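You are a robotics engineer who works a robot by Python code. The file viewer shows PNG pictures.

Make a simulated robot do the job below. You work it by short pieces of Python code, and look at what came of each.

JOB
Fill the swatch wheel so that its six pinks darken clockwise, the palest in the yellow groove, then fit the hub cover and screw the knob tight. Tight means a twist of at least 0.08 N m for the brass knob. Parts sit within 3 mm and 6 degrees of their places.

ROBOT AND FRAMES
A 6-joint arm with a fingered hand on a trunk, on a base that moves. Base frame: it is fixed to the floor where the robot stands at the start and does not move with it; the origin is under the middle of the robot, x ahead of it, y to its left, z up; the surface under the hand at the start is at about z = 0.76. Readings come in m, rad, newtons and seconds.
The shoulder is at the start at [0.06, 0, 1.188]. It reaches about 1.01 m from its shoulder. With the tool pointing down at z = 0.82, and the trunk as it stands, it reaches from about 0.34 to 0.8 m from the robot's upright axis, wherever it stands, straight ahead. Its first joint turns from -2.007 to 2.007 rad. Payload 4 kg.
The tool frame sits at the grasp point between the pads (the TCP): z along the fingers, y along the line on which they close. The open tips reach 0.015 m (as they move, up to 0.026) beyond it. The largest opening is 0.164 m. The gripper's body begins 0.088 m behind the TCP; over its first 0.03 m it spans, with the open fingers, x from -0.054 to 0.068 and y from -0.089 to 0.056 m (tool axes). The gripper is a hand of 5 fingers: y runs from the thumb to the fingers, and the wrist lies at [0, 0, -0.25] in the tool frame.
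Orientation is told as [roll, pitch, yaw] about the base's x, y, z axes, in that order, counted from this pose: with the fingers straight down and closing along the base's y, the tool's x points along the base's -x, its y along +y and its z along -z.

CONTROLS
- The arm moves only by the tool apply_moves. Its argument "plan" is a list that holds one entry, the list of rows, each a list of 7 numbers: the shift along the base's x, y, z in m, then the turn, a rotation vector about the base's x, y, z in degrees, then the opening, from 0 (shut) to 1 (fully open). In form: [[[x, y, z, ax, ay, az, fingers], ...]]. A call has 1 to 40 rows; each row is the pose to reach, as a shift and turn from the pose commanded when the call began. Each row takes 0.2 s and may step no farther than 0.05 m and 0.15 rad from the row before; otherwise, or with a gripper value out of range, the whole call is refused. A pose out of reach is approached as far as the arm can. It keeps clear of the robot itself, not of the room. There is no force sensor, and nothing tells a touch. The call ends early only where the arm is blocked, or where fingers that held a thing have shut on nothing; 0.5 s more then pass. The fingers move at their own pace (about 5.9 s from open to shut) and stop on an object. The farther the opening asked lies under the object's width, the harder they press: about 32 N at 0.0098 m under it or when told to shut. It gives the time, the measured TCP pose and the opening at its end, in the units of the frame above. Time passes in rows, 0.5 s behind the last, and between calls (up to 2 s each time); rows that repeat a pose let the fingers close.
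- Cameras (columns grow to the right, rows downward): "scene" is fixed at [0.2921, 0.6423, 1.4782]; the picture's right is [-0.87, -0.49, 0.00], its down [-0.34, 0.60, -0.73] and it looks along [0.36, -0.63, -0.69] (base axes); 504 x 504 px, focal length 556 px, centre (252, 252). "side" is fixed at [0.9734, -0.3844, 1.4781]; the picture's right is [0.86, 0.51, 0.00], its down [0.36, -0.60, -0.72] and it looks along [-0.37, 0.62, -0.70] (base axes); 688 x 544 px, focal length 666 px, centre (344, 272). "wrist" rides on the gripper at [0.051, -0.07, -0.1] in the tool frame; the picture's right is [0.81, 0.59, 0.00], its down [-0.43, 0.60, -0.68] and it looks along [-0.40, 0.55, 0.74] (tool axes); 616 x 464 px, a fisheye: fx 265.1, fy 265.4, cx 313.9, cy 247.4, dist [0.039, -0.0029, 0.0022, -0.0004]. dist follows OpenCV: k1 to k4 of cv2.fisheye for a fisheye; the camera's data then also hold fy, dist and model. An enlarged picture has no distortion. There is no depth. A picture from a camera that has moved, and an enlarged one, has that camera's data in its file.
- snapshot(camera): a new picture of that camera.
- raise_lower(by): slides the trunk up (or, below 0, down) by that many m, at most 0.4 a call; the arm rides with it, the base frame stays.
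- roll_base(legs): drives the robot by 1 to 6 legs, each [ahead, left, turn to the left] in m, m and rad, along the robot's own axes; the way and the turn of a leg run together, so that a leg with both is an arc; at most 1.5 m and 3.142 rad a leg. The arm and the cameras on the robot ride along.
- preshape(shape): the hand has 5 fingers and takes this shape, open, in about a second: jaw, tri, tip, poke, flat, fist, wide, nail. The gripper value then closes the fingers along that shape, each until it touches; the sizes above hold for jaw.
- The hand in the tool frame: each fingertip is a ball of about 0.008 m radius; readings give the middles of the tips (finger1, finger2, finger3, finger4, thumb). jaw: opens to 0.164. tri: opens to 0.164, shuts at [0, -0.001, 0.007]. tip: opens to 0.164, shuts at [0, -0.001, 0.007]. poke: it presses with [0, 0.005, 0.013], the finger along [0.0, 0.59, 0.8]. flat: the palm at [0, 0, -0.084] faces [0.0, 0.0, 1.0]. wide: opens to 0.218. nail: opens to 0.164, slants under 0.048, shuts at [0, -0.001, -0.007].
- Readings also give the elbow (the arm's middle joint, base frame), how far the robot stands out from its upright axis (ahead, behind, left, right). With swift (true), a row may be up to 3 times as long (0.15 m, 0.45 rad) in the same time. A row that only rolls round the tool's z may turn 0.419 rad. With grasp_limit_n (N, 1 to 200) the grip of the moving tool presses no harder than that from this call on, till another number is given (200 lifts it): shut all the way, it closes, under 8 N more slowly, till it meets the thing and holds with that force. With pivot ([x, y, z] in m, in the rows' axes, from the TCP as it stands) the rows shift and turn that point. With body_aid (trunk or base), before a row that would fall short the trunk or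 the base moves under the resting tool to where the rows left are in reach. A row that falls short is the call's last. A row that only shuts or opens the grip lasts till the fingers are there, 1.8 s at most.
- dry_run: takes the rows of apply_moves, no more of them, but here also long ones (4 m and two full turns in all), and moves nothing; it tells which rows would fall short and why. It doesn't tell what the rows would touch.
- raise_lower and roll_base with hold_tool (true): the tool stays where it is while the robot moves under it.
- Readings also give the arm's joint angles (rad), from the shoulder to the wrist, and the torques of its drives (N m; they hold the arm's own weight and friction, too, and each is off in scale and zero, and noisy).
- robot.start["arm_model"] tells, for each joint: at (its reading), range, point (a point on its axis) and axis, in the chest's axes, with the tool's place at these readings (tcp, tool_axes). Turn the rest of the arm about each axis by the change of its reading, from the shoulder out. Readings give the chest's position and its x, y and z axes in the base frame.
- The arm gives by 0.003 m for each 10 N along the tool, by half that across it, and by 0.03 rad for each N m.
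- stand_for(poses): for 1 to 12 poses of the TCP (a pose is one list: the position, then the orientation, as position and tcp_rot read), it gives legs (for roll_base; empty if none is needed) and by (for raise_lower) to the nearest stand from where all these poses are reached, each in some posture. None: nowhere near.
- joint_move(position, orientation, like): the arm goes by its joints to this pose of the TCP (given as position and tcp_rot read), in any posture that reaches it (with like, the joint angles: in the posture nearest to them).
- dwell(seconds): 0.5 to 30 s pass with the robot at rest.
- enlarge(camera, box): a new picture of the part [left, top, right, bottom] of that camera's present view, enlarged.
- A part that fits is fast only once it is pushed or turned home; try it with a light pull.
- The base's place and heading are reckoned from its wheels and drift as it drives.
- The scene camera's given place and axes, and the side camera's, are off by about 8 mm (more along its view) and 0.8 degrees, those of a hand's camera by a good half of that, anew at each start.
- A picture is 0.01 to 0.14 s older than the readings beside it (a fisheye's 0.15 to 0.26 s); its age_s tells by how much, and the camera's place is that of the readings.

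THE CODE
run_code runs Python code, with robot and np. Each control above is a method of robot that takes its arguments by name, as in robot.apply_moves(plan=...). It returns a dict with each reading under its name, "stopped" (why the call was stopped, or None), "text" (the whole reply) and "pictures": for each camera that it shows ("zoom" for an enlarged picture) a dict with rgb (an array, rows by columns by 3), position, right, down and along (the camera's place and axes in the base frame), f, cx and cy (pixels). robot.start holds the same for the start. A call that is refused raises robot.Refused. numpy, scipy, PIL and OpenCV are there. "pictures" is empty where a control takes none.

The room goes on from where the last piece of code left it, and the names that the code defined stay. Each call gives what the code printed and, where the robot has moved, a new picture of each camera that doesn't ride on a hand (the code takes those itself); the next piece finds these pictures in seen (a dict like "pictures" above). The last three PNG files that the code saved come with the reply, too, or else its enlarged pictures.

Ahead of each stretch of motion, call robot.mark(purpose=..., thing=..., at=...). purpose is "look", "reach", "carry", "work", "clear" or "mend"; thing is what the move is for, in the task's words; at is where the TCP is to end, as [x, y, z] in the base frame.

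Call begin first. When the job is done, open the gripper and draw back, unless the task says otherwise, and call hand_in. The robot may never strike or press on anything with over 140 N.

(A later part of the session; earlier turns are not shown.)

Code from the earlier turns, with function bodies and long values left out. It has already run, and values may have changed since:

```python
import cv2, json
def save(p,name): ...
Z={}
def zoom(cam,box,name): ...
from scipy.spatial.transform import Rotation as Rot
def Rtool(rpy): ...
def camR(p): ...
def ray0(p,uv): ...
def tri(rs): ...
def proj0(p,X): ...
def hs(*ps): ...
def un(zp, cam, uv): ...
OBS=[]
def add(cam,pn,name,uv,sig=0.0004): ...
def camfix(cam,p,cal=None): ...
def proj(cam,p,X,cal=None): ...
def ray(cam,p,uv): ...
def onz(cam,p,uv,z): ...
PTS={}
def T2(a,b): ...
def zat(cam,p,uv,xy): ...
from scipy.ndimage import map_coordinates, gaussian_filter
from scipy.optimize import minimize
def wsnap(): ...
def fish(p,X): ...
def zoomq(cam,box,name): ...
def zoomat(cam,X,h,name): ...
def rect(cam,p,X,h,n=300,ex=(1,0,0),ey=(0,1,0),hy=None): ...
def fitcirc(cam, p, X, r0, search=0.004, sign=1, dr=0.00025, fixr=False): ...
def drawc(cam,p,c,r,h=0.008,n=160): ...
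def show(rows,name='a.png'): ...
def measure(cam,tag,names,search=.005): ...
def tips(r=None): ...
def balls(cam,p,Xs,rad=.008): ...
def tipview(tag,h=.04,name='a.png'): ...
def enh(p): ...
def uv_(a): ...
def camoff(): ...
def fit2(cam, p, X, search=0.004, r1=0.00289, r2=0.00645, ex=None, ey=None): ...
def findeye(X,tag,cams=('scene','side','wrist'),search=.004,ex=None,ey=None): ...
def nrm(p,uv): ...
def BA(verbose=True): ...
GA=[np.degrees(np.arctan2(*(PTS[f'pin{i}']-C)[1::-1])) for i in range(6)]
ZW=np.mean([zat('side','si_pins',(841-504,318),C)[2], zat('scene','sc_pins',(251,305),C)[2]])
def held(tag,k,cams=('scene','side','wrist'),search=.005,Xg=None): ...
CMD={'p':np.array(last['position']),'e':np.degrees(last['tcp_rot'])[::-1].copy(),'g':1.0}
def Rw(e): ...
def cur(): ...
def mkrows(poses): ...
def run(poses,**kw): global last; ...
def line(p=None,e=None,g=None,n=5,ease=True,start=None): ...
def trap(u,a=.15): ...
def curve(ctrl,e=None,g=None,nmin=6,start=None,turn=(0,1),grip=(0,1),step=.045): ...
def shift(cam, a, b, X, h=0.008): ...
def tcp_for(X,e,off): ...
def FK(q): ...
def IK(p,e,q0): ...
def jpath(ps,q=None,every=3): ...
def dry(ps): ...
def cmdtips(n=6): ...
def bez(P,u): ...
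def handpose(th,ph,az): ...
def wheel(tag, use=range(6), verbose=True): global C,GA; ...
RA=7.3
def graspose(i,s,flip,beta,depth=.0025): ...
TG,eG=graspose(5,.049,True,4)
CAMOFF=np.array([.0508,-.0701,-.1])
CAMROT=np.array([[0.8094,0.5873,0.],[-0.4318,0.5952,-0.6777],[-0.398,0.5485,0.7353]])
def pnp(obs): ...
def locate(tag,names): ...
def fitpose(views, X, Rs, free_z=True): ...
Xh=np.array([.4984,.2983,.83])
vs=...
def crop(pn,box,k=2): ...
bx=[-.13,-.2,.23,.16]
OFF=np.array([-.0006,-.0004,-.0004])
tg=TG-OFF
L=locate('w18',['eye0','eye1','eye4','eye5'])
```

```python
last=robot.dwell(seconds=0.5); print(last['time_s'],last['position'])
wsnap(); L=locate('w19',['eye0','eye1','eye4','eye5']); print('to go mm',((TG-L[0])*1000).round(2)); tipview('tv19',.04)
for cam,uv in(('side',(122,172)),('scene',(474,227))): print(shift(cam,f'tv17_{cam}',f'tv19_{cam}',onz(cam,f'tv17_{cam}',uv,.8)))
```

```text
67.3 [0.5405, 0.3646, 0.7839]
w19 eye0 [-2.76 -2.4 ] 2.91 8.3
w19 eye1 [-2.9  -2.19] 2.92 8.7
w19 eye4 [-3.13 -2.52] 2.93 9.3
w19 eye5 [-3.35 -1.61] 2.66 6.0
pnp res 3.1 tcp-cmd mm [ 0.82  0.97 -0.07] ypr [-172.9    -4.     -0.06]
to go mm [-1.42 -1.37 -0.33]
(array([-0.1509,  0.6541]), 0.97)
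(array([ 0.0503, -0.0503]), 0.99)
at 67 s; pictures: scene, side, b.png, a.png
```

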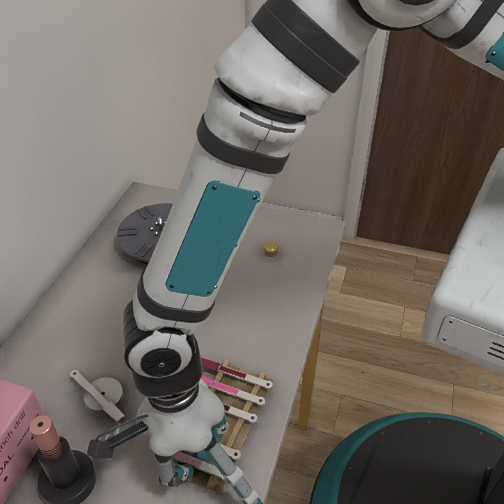

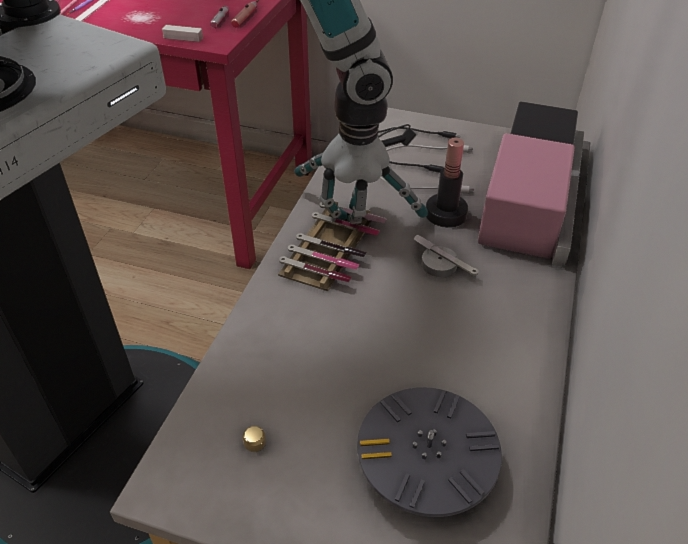

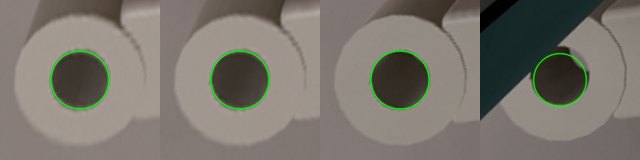

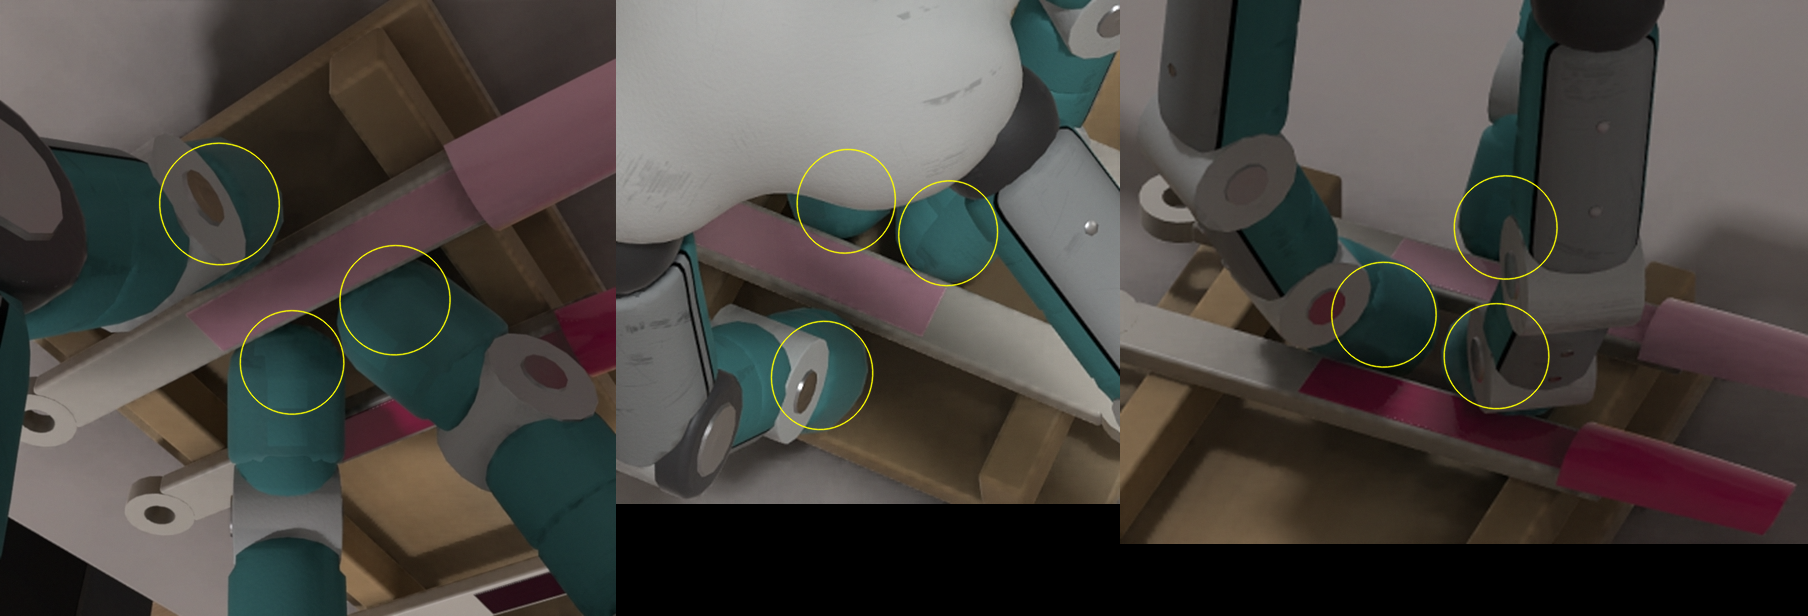

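```python
def tipview2(tag,L,h=.04,name='a.png'):
    Tt=(L[0]+np.array(last['fingertips'])@L[1].T)[[1,2,4]]; c=Tt.mean(0); ims=[]
    for cam in('wrist','scene','side'):
        p=zoomat(cam,c+[0,0,.005],h,f'{tag}_{cam}')
        if cam=='wrist': setcam(p,L)
        ims.append(balls(cam,p,Tt))
    show([ims],name)
def setcam(p,L):
    Rn=CAMROT@L[1].T; p['position']=L[0]+L[1]@CAMOFF; p['right'],p['down'],p['along']=Rn
print(nrm(Z['tv16_wrist'],(552,346)),nrm(Z['tv19_wrist'],(545,372)),nrm(Z['tv16_wrist'],(212,172)),nrm(Z['tv19_wrist'],(205,198)))
tipview2('tv20',L,.03)
# thumb's distal cap seen by scene and wrist
print(T2(('scene','tv19_scene',(806-616,391)),('wrist','tv19_wrist',(205,198))))
```

```text
[ 0.3087 -0.0004] [0.3116 0.0008] [-0.0664 -0.1924] [-0.0661 -0.1925]
(array([0.5374, 0.3837, 0.7806]), [np.float64(0.0005886155359004782), np.float64(0.0005886155359003602)])
at 67 s; pictures: a.png
```

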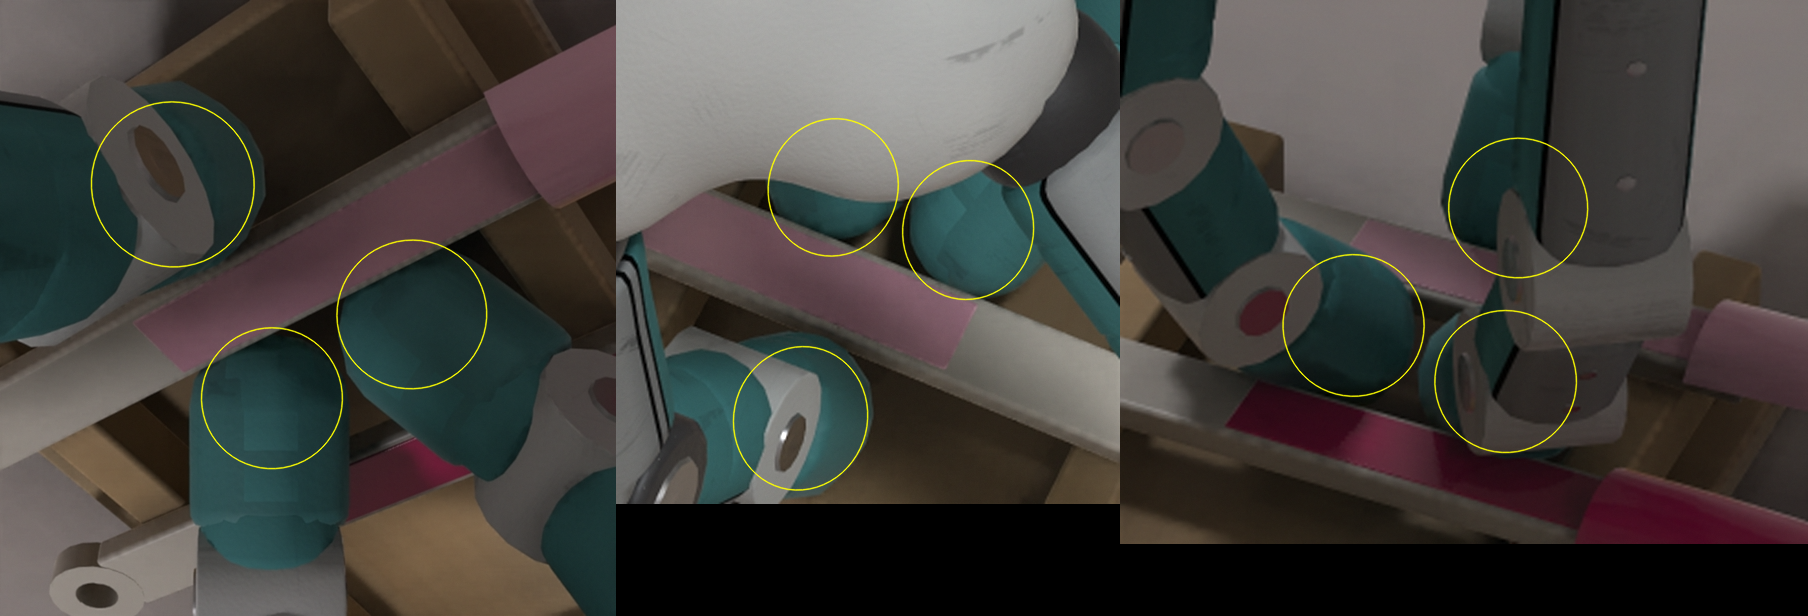

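```python
p=CMD['p']+[0,-.0006,-.0008]
r=run([(p,CMD['e'],CMD['g']),(p,CMD['e'],0)],grasp_limit_n=3)
wsnap(); L=locate('w21',['eye0','eye1','eye4']); tipview2('tv21',L,.05)
```

```text
t 68.6 pos [0.5401, 0.3641, 0.7837] err mm [-1.   0.7  0.7] ypr [-172.8    -4.07   -0.06] open 0.0089 
 tips [[0.1078, -0.0353, -0.0075], [0.0078, 0.011, 0.0064], [-0.0057, 0.0104, 0.0064], [-0.1066, -0.0348, -0.006], [0.0004, -0.0128, 0.0073]]
w21 eye0 [-0.76  1.14] 2.86 8.5
w21 eye1 [-0.87  0.84] 2.87 8.9
w21 eye4 [-1.04 -1.03] 2.88 9.3
pnp res 0.8 tcp-cmd mm [1.79 2.36 0.43] ypr [-172.91   -4.03   -0.1 ]
at 69 s; pictures: scene, side, b.png, a.png
```

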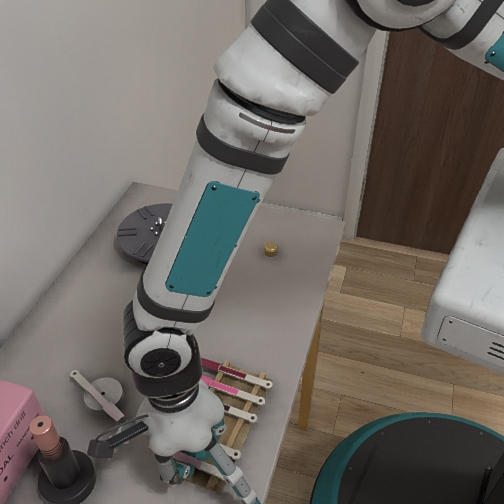

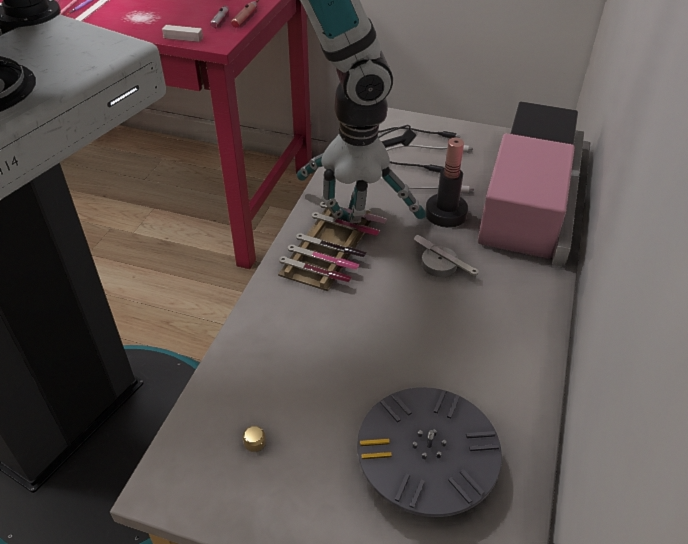

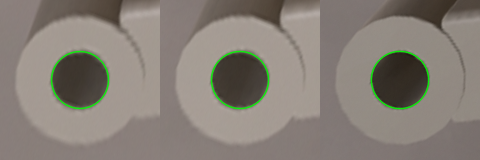

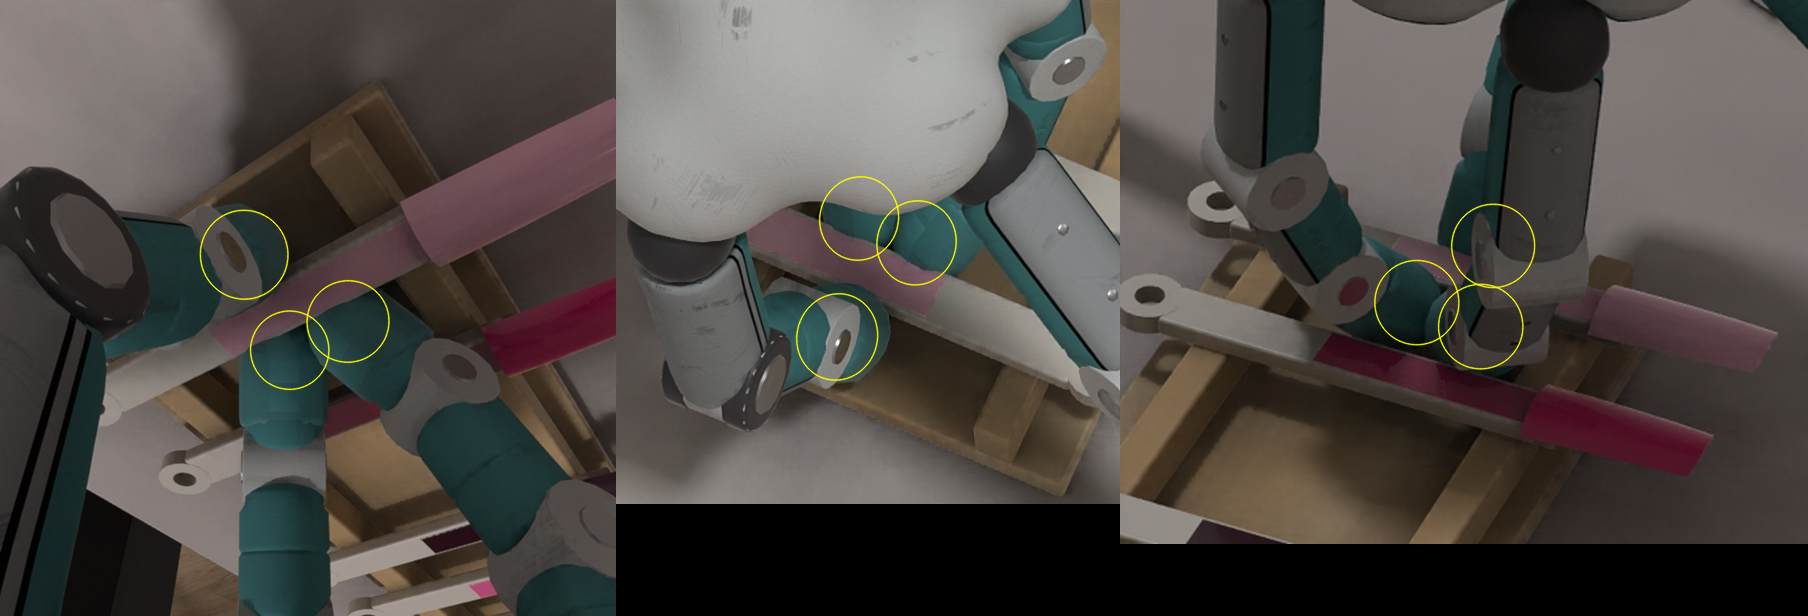

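```python
def soft(ps,frac=.12):
    # end on a small last step, so that the pictures show the end pose
    a,b=ps[-2],ps[-1]; return ps[:-1]+[tuple(y+(x-y)*frac for x,y in zip(a,b)),b]
o,ims=findeye(PTS['eye5'],'g5',('side',),.003); E=o['side_c']
OFF=np.array([0,.0002,.0003])
eoff=Rw(CMD['e']).inv().apply(E-CMD['p']-OFF); Rs_in=Rw(CMD['e']).inv()*Rw([RA,0,0]); print(eoff)
k=1; eP=np.array([GA[k]-180+360,3,0]); print(eP)
tg=PTS[f'pin{k}']+[0,0,.0045+.005]-Rw(eP).apply(eoff)-OFF
robot.mark(purpose='carry',thing='light pink swatch',at=(tg-[0,0,.009]).tolist())
p0=CMD['p'].copy()
ps=line(p0+[0,0,.012],n=2,ease=False)
ps+=curve([p0+[0,0,.06],p0+[.08,-.14,.06],tg+[-.03,.04,.02],tg+[0,0,.02],tg],e=eP,start=ps[-1],turn=(0.02,.97)); ps=soft(ps); dry(ps)
r=run(ps)
def held(tag,k,cams=('scene','side','wrist'),search=.005,Xg=None):
    Rr=Rw(CMD['e']); Xg=CMD['p']+OFF+Rr.apply(eoff) if Xg is None else Xg; Rs=Rr*Rs_in; wsnap()
    o,ims=findeye(Xg,tag,cams,search,Rs.apply([1.,0,0]),Rs.apply([0,1.,0]))
    E,e=tri([o['scene'],o['side']]); print('eye-pin mm',((E-PTS[f'pin{k}'])*1000).round(2),'gap',round(e[0]*1000,2))
    U,V=uv_(GA[k]); c=PTS[f'pin{k}']+.04*U
    show([ims,[zoomat(cam,c,.075,f'{tag}v_{cam}') for cam in('scene','side','wrist')]])
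    return E,o
E,o=held('h5',1)
```

```text
side [0.27 0.54 0.  ] scale 0.992 score 5.2
[ 0.0493 -0.0018 -0.0068]
[-24.5311   3.       0.    ]
25 every row is in reach
t 73.7 pos [0.7875, 0.047, 0.8261] err mm [-1.4  0.3  1.4] ypr [-24.81   2.92  -0.57] open 0.0091 
 tips [[0.1035, -0.0331, -0.003], [0.0064, 0.0116, 0.0071], [-0.0057, 0.0104, 0.0064], [-0.1018, -0.0333, -0.002], [0.0004, -0.0128, 0.0073]]
scene [-4.74 -2.3   0.41] scale 1.017 score 1.1
side [-1.52 -4.05 -0.04] scale 0.995 score 1.1
wrist [ 0.84 -1.64 -0.18] scale 0.957 score 1.1
eye-pin mm [-2.46 -3.69  8.04] gap 0.81
at 74 s; pictures: scene, side, a.png
```

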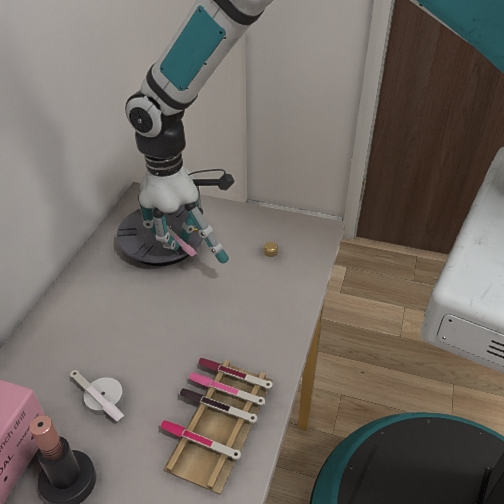

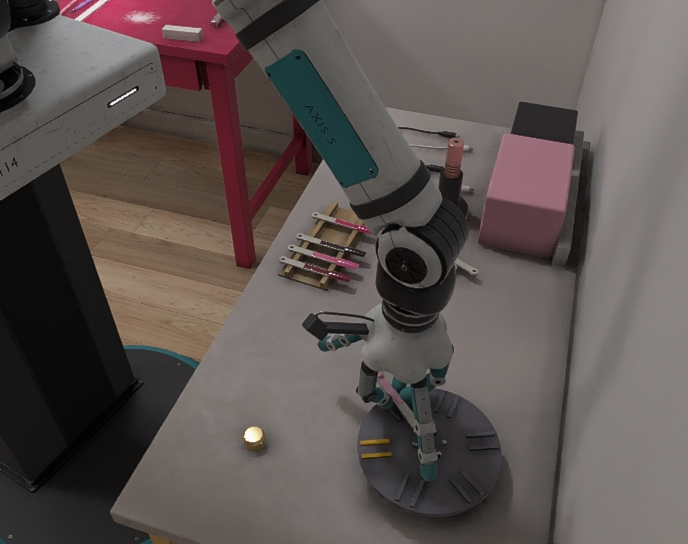

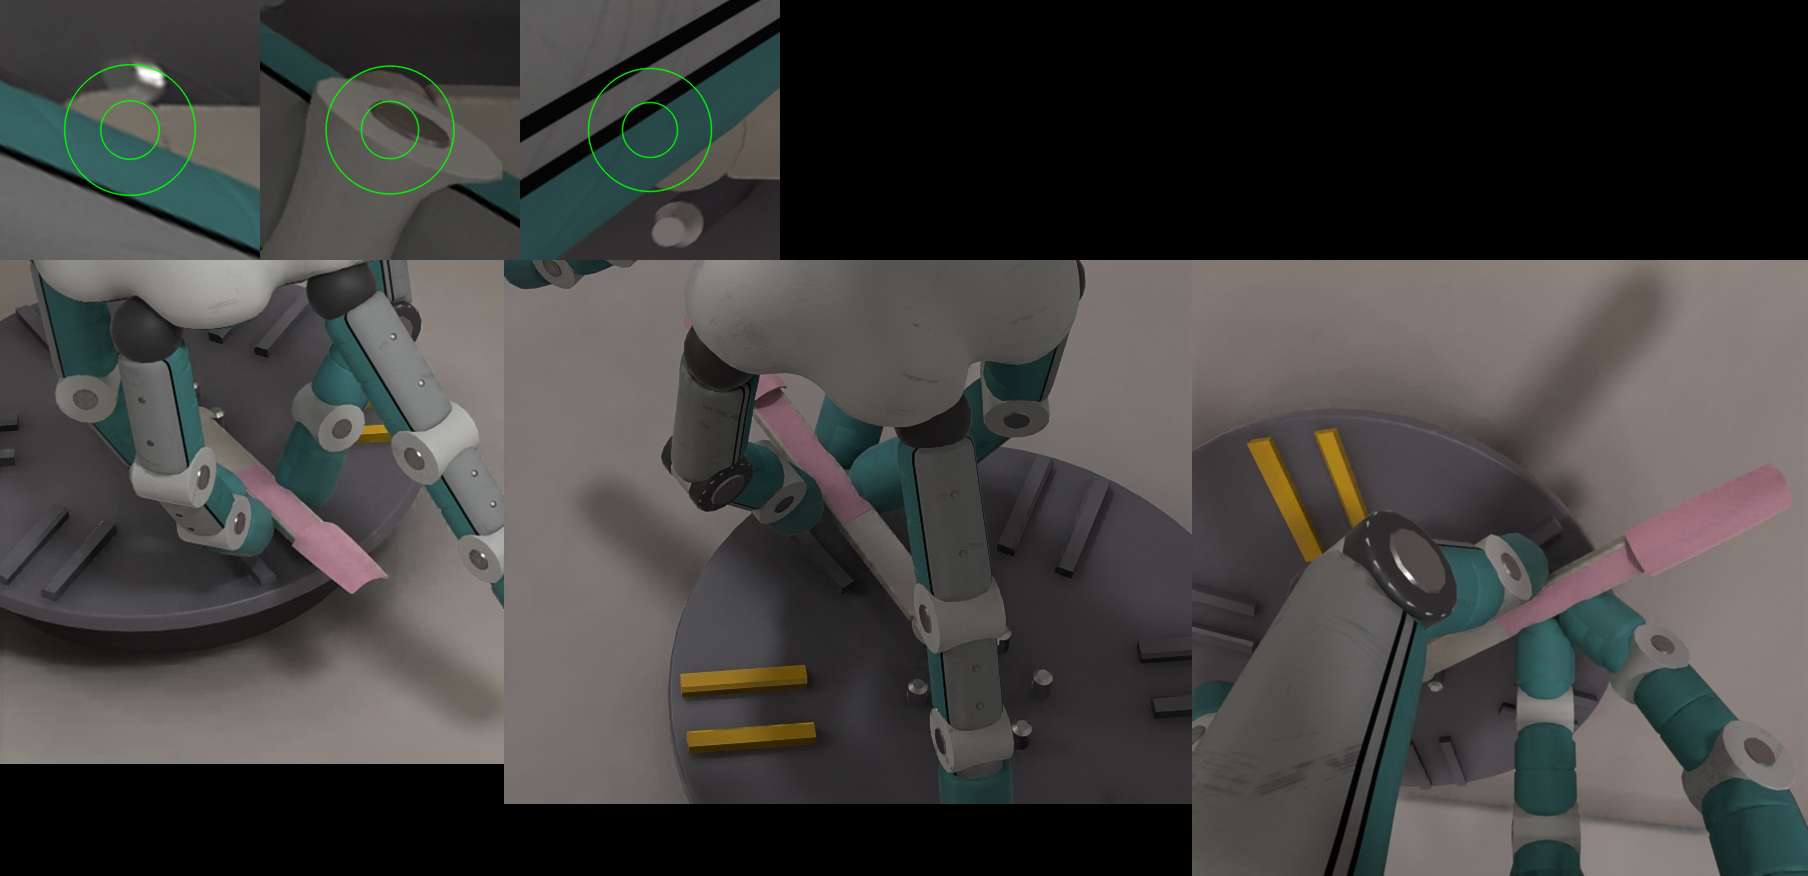

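```python
def strip(cam,E,Rs,name,s0=-.01,s1=.12,hy=.012,ppm=12,grid=True):
    ex,ey=Rs.apply([1.,0,0]),Rs.apply([0,1.,0]); c=E+ex*(s0+s1)/2; h=(s1-s0)/2
    p=zoomat(cam,c,h*.95,name); n=int(2*h*1000*ppm); im=rect(cam,p,c,h,n,ex,ey,hy=hy).copy(); im=enh({'rgb':im}).copy()
    m=im.shape[0]; px=lambda s,y:(int((s-s0)/(s1-s0)*(n-1)*16),int((hy-y)/(2*hy)*(m-1)*16))
    if grid:
        for rr in(.00289,.00645): cv2.circle(im,px(0,0),int(rr*ppm*16000),(0,255,0),1,cv2.LINE_AA,4)
        for s in(.02,.036,.06,.078):
            for y in(-.0043,.0043): cv2.circle(im,px(s,y),32,(0,255,0),1,cv2.LINE_AA,4)
    STR[name]=(cam,lambda x,y:E+ex*(s0+x/(n-1)*(s1-s0))+ey*(hy-y/(m-1)*2*hy))
    return im
STR={}
def sray(name,x,y):
    cam,f=STR[name]; o_=camfix(cam,Z[name])[0]; d=f(x,y)-o_; return o_,d/np.linalg.norm(d)
Eg=CMD['p']+OFF+Rw(CMD['e']).apply(eoff); Rs=Rw(CMD['e'])*Rs_in
rows=[[strip(cam,PTS['eye1'],Rw([RA,0,0]),f'ref_{cam}')] for cam in('scene','side')]+[[strip(cam,Eg,Rs,f's5_{cam}')] for cam in('scene','side')]
print(rows[0][0].shape); show(rows)
```

```text
(288, 1560, 3)
at 74 s; pictures: a.png
```

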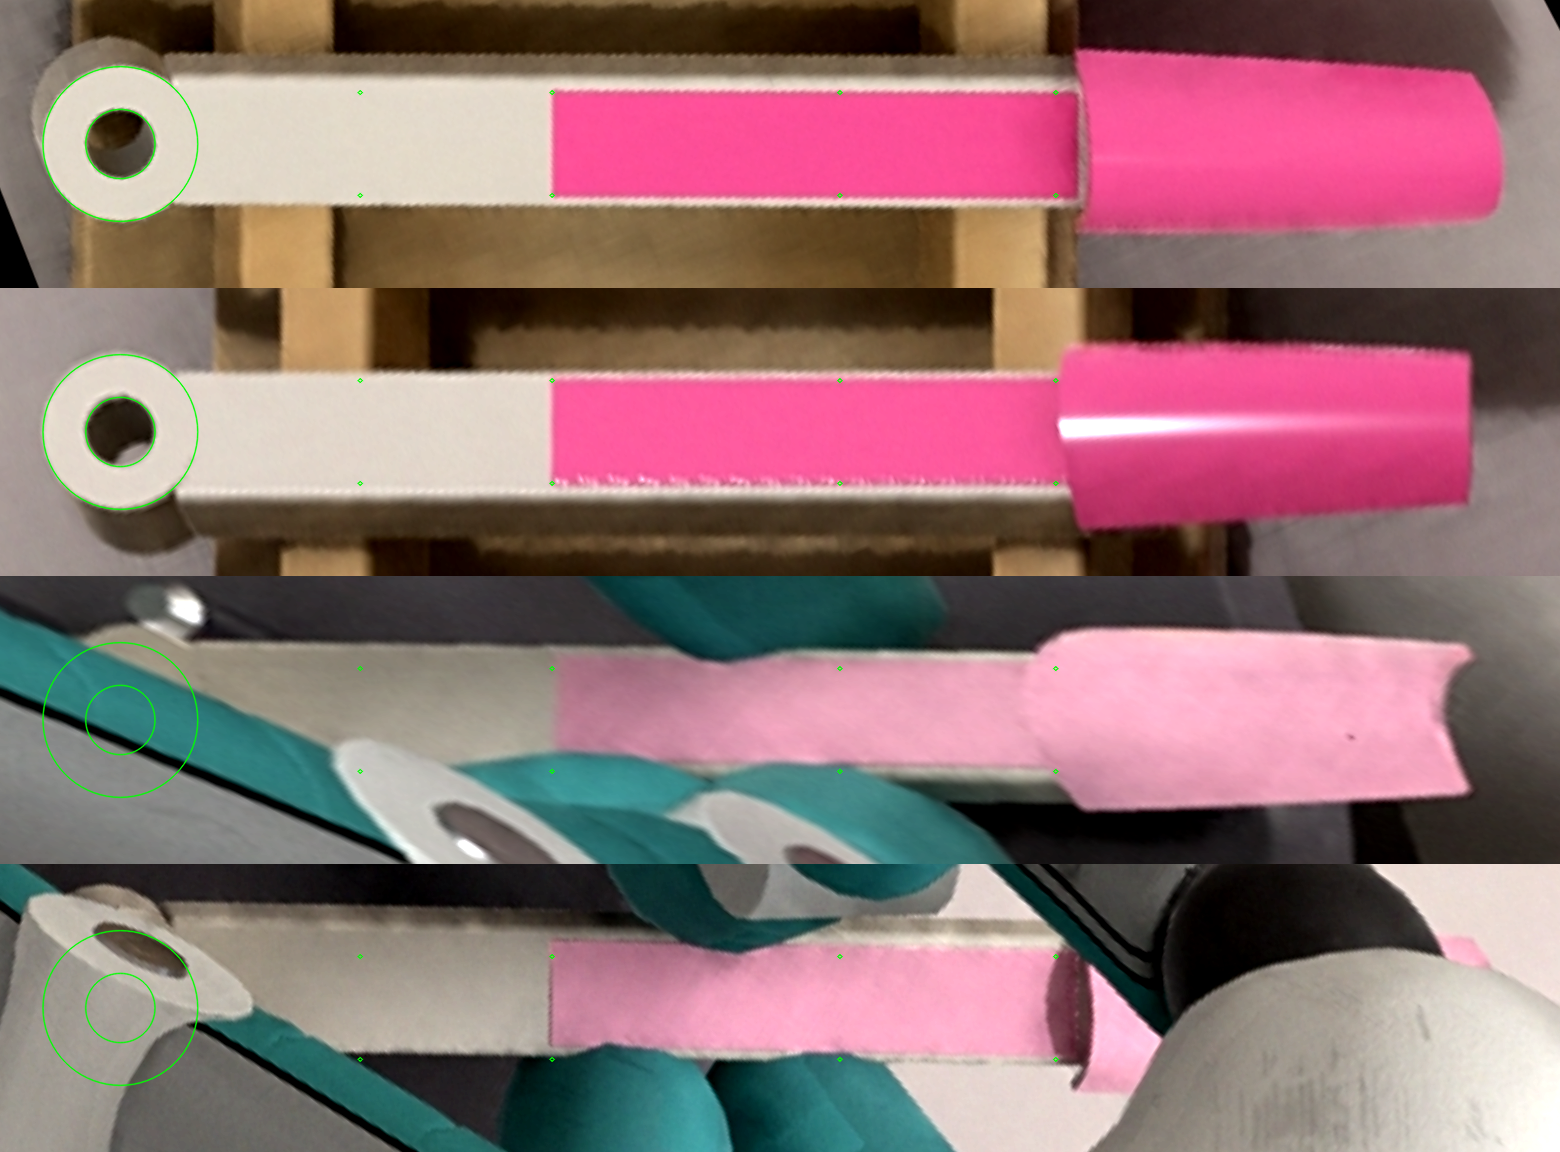

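```python
def stickfit(tag,sc,si,k):
    # sc, si: (along px, sideways px at the eye, sideways px at s=78)
    E,e1=tri([sray(f'{tag}_scene',120+sc[0],143.5-sc[1]),sray(f'{tag}_side',120+si[0],143.5-si[1])])
    F,e2=tri([sray(f'{tag}_scene',1056+sc[0],143.5-sc[2]),sray(f'{tag}_side',1056+si[0],143.5-si[2])])
    d=F-E; print('eye-pin',((E-PTS[f'pin{k}'])*1000).round(2),'gaps',round(e1[0]*1000,2),round(e2[0]*1000,2),'yaw err',round((np.degrees(np.arctan2(d[1],d[0]))-GA[k]+180)%360-180,2),'pitch',round(np.degrees(np.arcsin(d[2]/np.linalg.norm(d))),1))
    return E,F
E,F=stickfit('s5',(5,18,7),(-1,26,3.5),1)
# nail corners for the pitch
print('ref tip corner',[Rw([RA,0,0]).inv().apply(onz(c_,f'ref_{c_}',proj(c_,f'ref_{c_}',STR[f'ref_{c_}'][1](*xy)),.778)-PTS['eye1']) for c_,xy in(('scene',(1472,73)),('side',(1469,502-288)),('scene',(1077,50)),('side',(1082,530-288)))])
X,e=tri([sray('s5_scene',1470,645-576),sray('s5_side',1475,938-864)]); print(Rs.inv().apply(X-Eg),e)
X,e=tri([sray('s5_scene',1085,810-576),sray('s5_side',1073,1085-864)]); print(Rs.inv().apply(X-Eg),e)
p=zoomat('wrist',PTS['pin1']+[0,0,.005],.025,'w22_pin'); show([[enh(p)]]); print(proj('wrist',p,PTS['pin1']),proj('wrist',p,PTS['pin2']))
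```

```text
eye-pin [-0.79 -1.67  9.1 ] gaps 0.16 0.25 yaw err -1.02 pitch 7.2
ref tip corner [array([ 0.1135,  0.0047, -0.002 ]), array([ 0.1117, -0.004 , -0.002 ]), array([ 0.0805,  0.0067, -0.002 ]), array([ 0.0794, -0.0063, -0.002 ])]
[0.1129 0.006  0.0003] [np.float64(6.95956930848364e-05), np.float64(6.959569308470746e-05)]
[ 0.0797 -0.007  -0.0007] [np.float64(0.0002044181128467224), np.float64(0.00020441811284673144)]
[331.8544 265.5063] [381.4498 398.6518]
at 74 s; pictures: a.png
```

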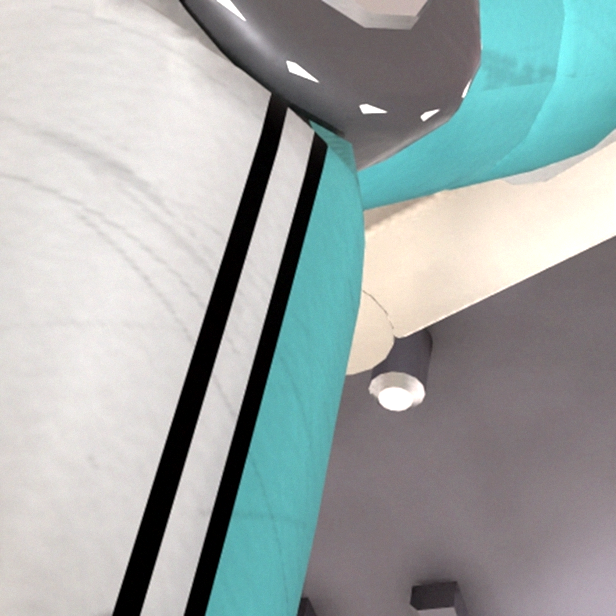

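```python
def moveeye(E,k,h,dyaw=0,n=3,bias=.00035):
    global eoff
    eoff=Rw(CMD['e']).inv().apply(E-CMD['p']-OFF); e=CMD['e']+[dyaw,0,0]
    tg=PTS[f'pin{k}']-bias*uv_(GA[k])[0]+[0,0,h]-Rw(e).apply(eoff)-OFF
    return soft(line(tg,e,n=n),.05)
def strips(tag,cams=('scene','side'),extra=None):
    Eg=CMD['p']+OFF+Rw(CMD['e']).apply(eoff); Rs=Rw(CMD['e'])*Rs_in; wsnap()
    show([[strip(cam,Eg,Rs,f'{tag}_{cam}')] for cam in cams]+(extra or []))
Rs_in=Rs_in*Rw([-1.0,0,0])
r=run(moveeye(E,1,.0052,.9)); strips('s6')
```

```text
t 74.7 pos [0.789, 0.0491, 0.8202] err mm [-0.7  1.6 -0.6] ypr [-23.89   3.04  -0.74] open 0.0091 
 tips [[0.1035, -0.0331, -0.003], [0.0084, 0.0103, 0.0069], [-0.0057, 0.0104, 0.0064], [-0.1018, -0.0333, -0.002], [0.0004, -0.0128, 0.0073]]
at 75 s; pictures: scene, side, a.png
```

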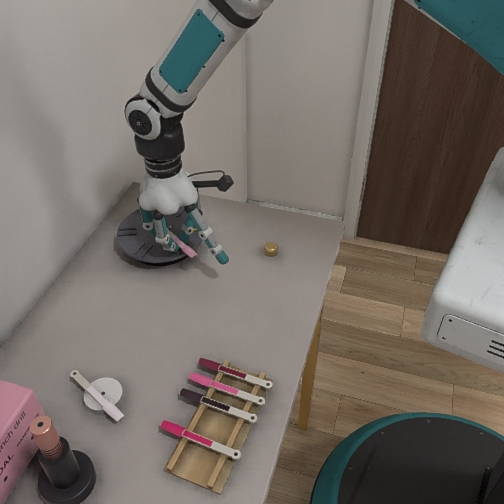

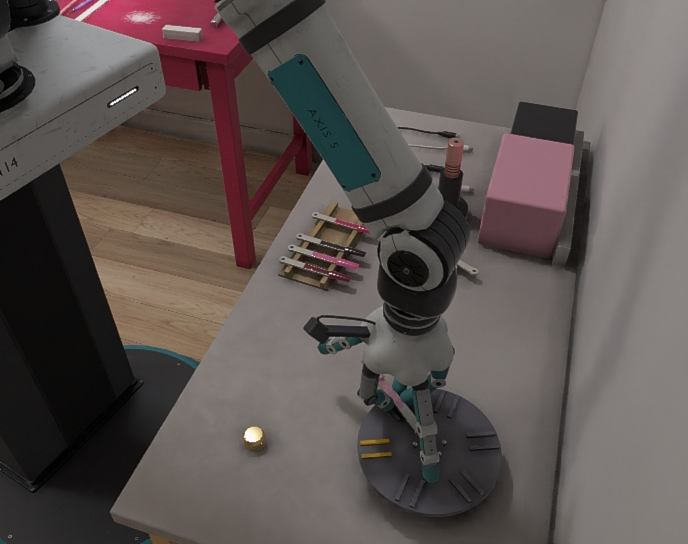

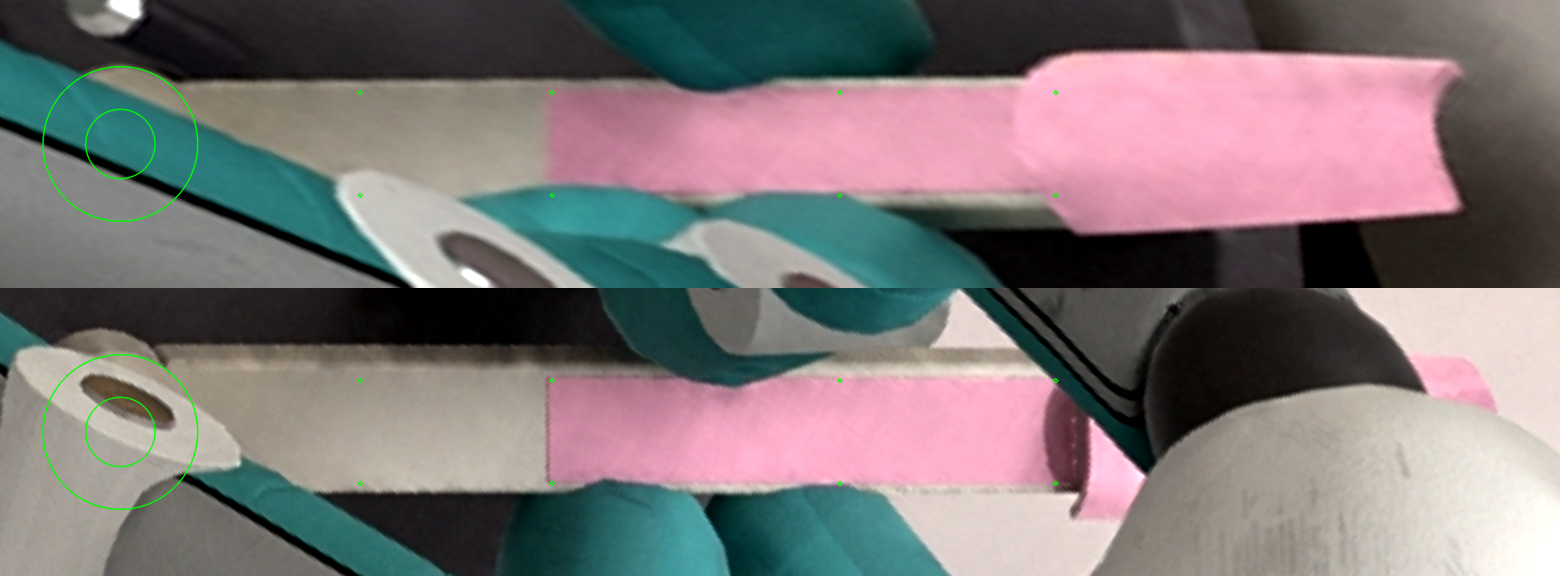

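```python
E,F=stickfit('s6',(-4,1,6),(-4,3,2),1)
r=run(moveeye(E,1,.0011)); print(r['joint torques']); strips('s7')
```

```text
eye-pin [ 0.55 -0.43  5.11] gaps 0.07 0.14 yaw err 0.03 pitch 7.1
t 75.7 pos [0.7893, 0.0474, 0.8166] err mm [-0.1 -0.4 -0.2] ypr [-23.89   3.04  -0.74] open 0.0091 
 tips [[0.1035, -0.0331, -0.003], [0.0073, 0.0106, 0.0065], [-0.0083, 0.0098, 0.0059], [-0.1018, -0.0333, -0.002], [0.0004, -0.0128, 0.0073]]
[-0.18, -16.89, -0.65, -7.38, 0.0, 0.14, 0.18]
at 76 s; pictures: scene, side, a.png
```

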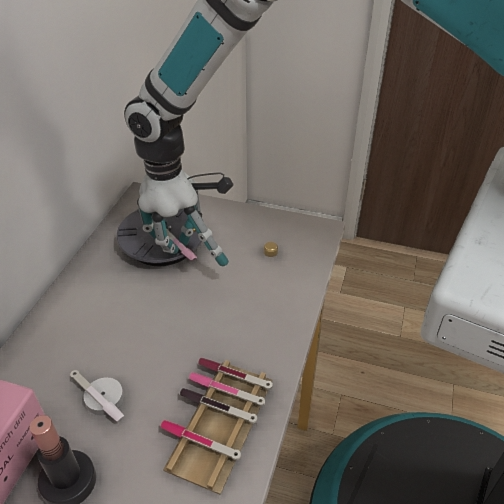

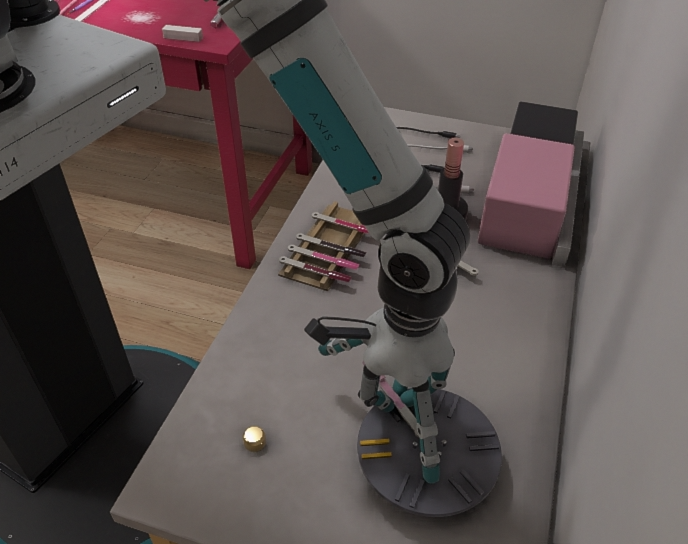

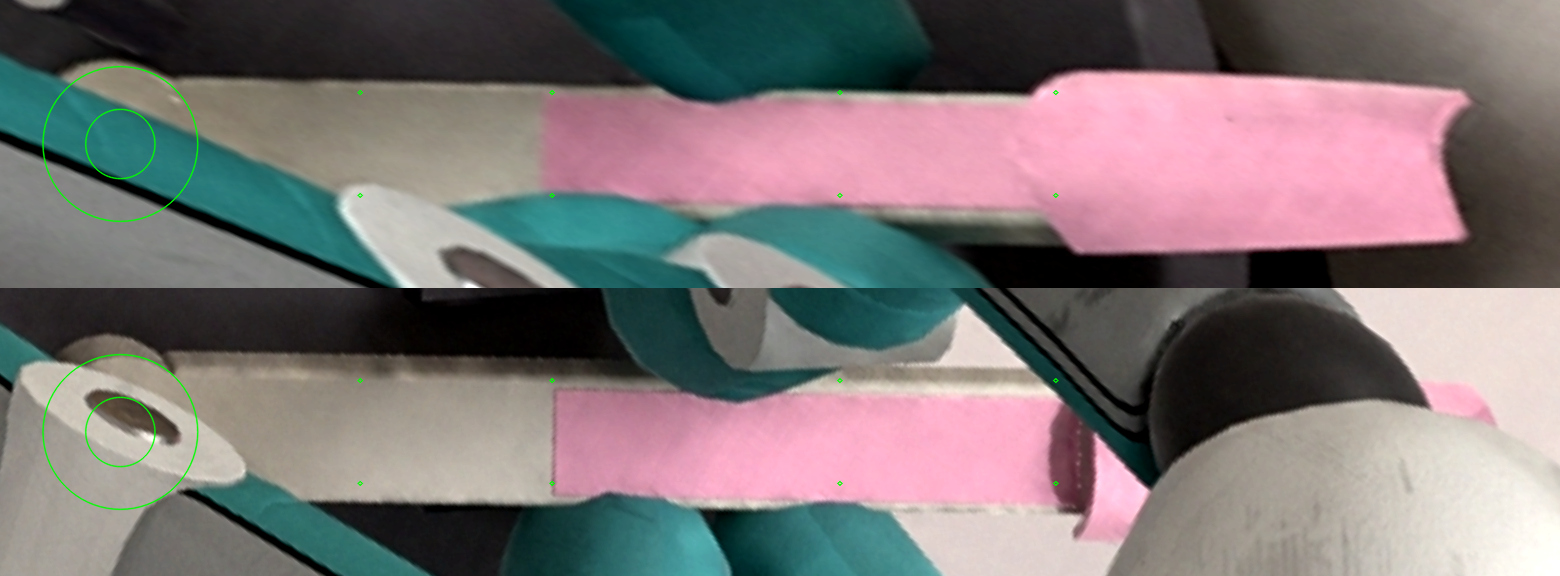

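```python
E,F=stickfit('s7',(-14,7,-13),(2,-4,-18),1)
r=run([(CMD['p'],CMD['e'],.018/.164)])
def placed(tag,k):
    wsnap(); Eg=PTS[f'pin{k}'].copy(); Eg[2]=ZW+.0045; Rs=Rw([GA[k],0,0])
    show([[strip(cam,Eg,Rs,f'{tag}_{cam}')] for cam in('scene','side')])
placed('p1',1)
```

```text
eye-pin [ 0.42 -0.29  1.9 ] gaps 0.05 0.16 yaw err -1.17 pitch 6.9
t 77.2 pos [0.7894, 0.0474, 0.8168] err mm [-0.  -0.4  0. ] ypr [-23.84   3.27  -0.74] open 0.0164 
 tips [[0.1088, -0.0345, -0.0065], [0.0102, 0.0137, 0.0069], [-0.0098, 0.0133, 0.0071], [-0.1117, -0.0363, -0.01], [0.0006, -0.0176, 0.0078]]
at 77 s; pictures: scene, side, a.png
```

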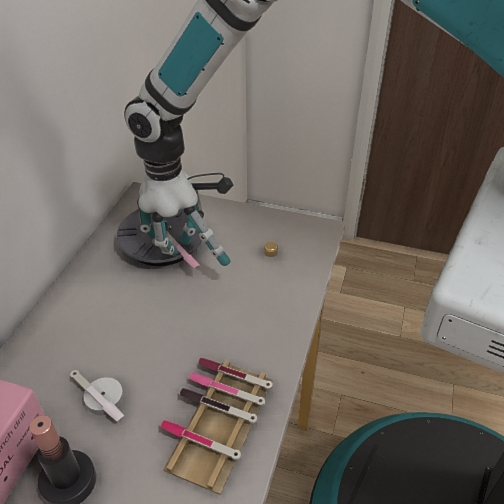

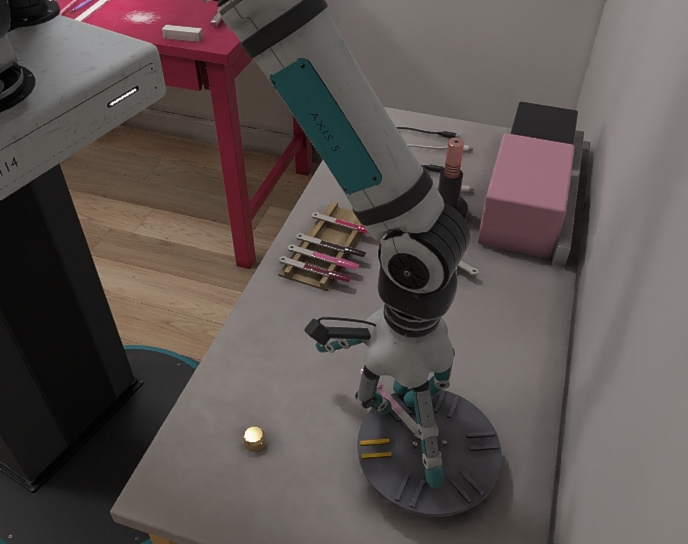

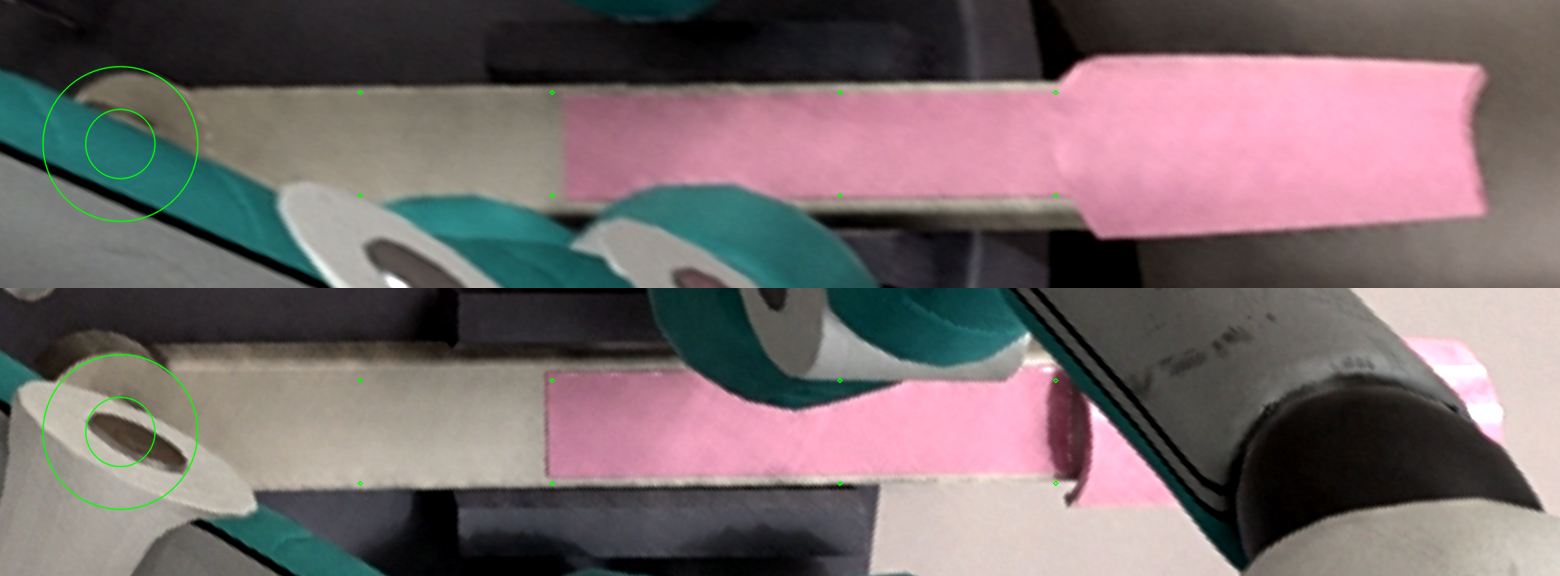

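```python
def rackpose(i,tag):
    o,ims=findeye(PTS[f'eye{i}'],tag,('scene','side'),.003); E,e=tri([o['scene'],o['side']])
    zoomq('scene',[140,345,290,495],tag+'_r'); X=PTS[f'eye{i}']+.11*uv_(RA)[0]; s,q=shift('scene','sc_rack',tag+'_r',X,.007)
    Rc=camfix('scene',Z['sc_rack'])[1]; Y=onz('scene','sc_rack',proj('scene','sc_rack',X+Rc[0]*s[0]/1000+Rc[1]*s[1]/1000),X[2]); d=Y-E
    a=np.degrees(np.arctan2(d[1],d[0])); print('stick',i,'moved',((E-PTS[f'eye{i}'])*1000).round(2),'angle',a.round(2),q); return E,a
def graspose(E,a,s,flip,beta,depth=.003):
    e=np.array([a-180,-beta,0.] if flip else [a,beta,0.])
    return tcp_for(E+s*uv_(a)[0]-[0,0,depth],e,[0,-.0012,.006]),e
E4,a4=rackpose(4,'r4'); TG,eG=graspose(E4,a4,.039,True,4.5)
robot.mark(purpose='clear',thing='light pink swatch',at=(CMD['p']+[0,0,.015]).tolist())
robot.mark(purpose='reach',thing='crimson swatch',at=TG.tolist())
OFFR=np.array([.0005,.0004,0.]); tg=TG-OFFR; p0=CMD['p'].copy()
ps=line(p0+[0,0,.008],n=1)
ps+=curve([p0+[0,0,.06],(p0+tg)/2+[0,0,.06],tg+[0,0,.07],tg+[0,0,.04],tg+[0,0,.014]],e=eG,start=ps[-1],turn=(.04,.95))
ps+=soft(line(tg,n=3,start=ps[-1]),.05); dry(ps); r=run(ps)
wsnap(); L=locate('w23',['eye0','eye1']); print('to go',((TG-L[0])*1000).round(2)); tipview2('tv23',L,.04)
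```

```text
scene [ 0.09 -1.08  0.  ] scale 1.004 score 7.2
side [ 0.09 -1.12  0.  ] scale 0.996 score 6.1
stick 4 moved [ 0.09 -1.1  -0.02] angle 6.36 0.97
29 every row is in reach
t 83.2 pos [0.5323, 0.3322, 0.783] err mm [-1.8  1.7  0.1] ypr [-173.84   -4.81   -0.63] open 0.0163 
 tips [[0.1118, -0.0357, -0.0105], [0.0102, 0.0137, 0.0069], [-0.0098, 0.0133, 0.0071], [-0.1092, -0.0358, -0.0083], [0.0006, -0.0176, 0.0078]]
w23 eye0 [-0.64  3.43] 2.84 8.6
w23 eye1 [-0.67  2.82] 2.85 8.8
pnp res 0.2 tcp-cmd mm [1.23 0.9  0.55] ypr [-173.91   -4.73   -0.63]
to go [-0.73 -0.5  -0.55]
at 83 s; pictures: scene, side, b.png, a.png
```

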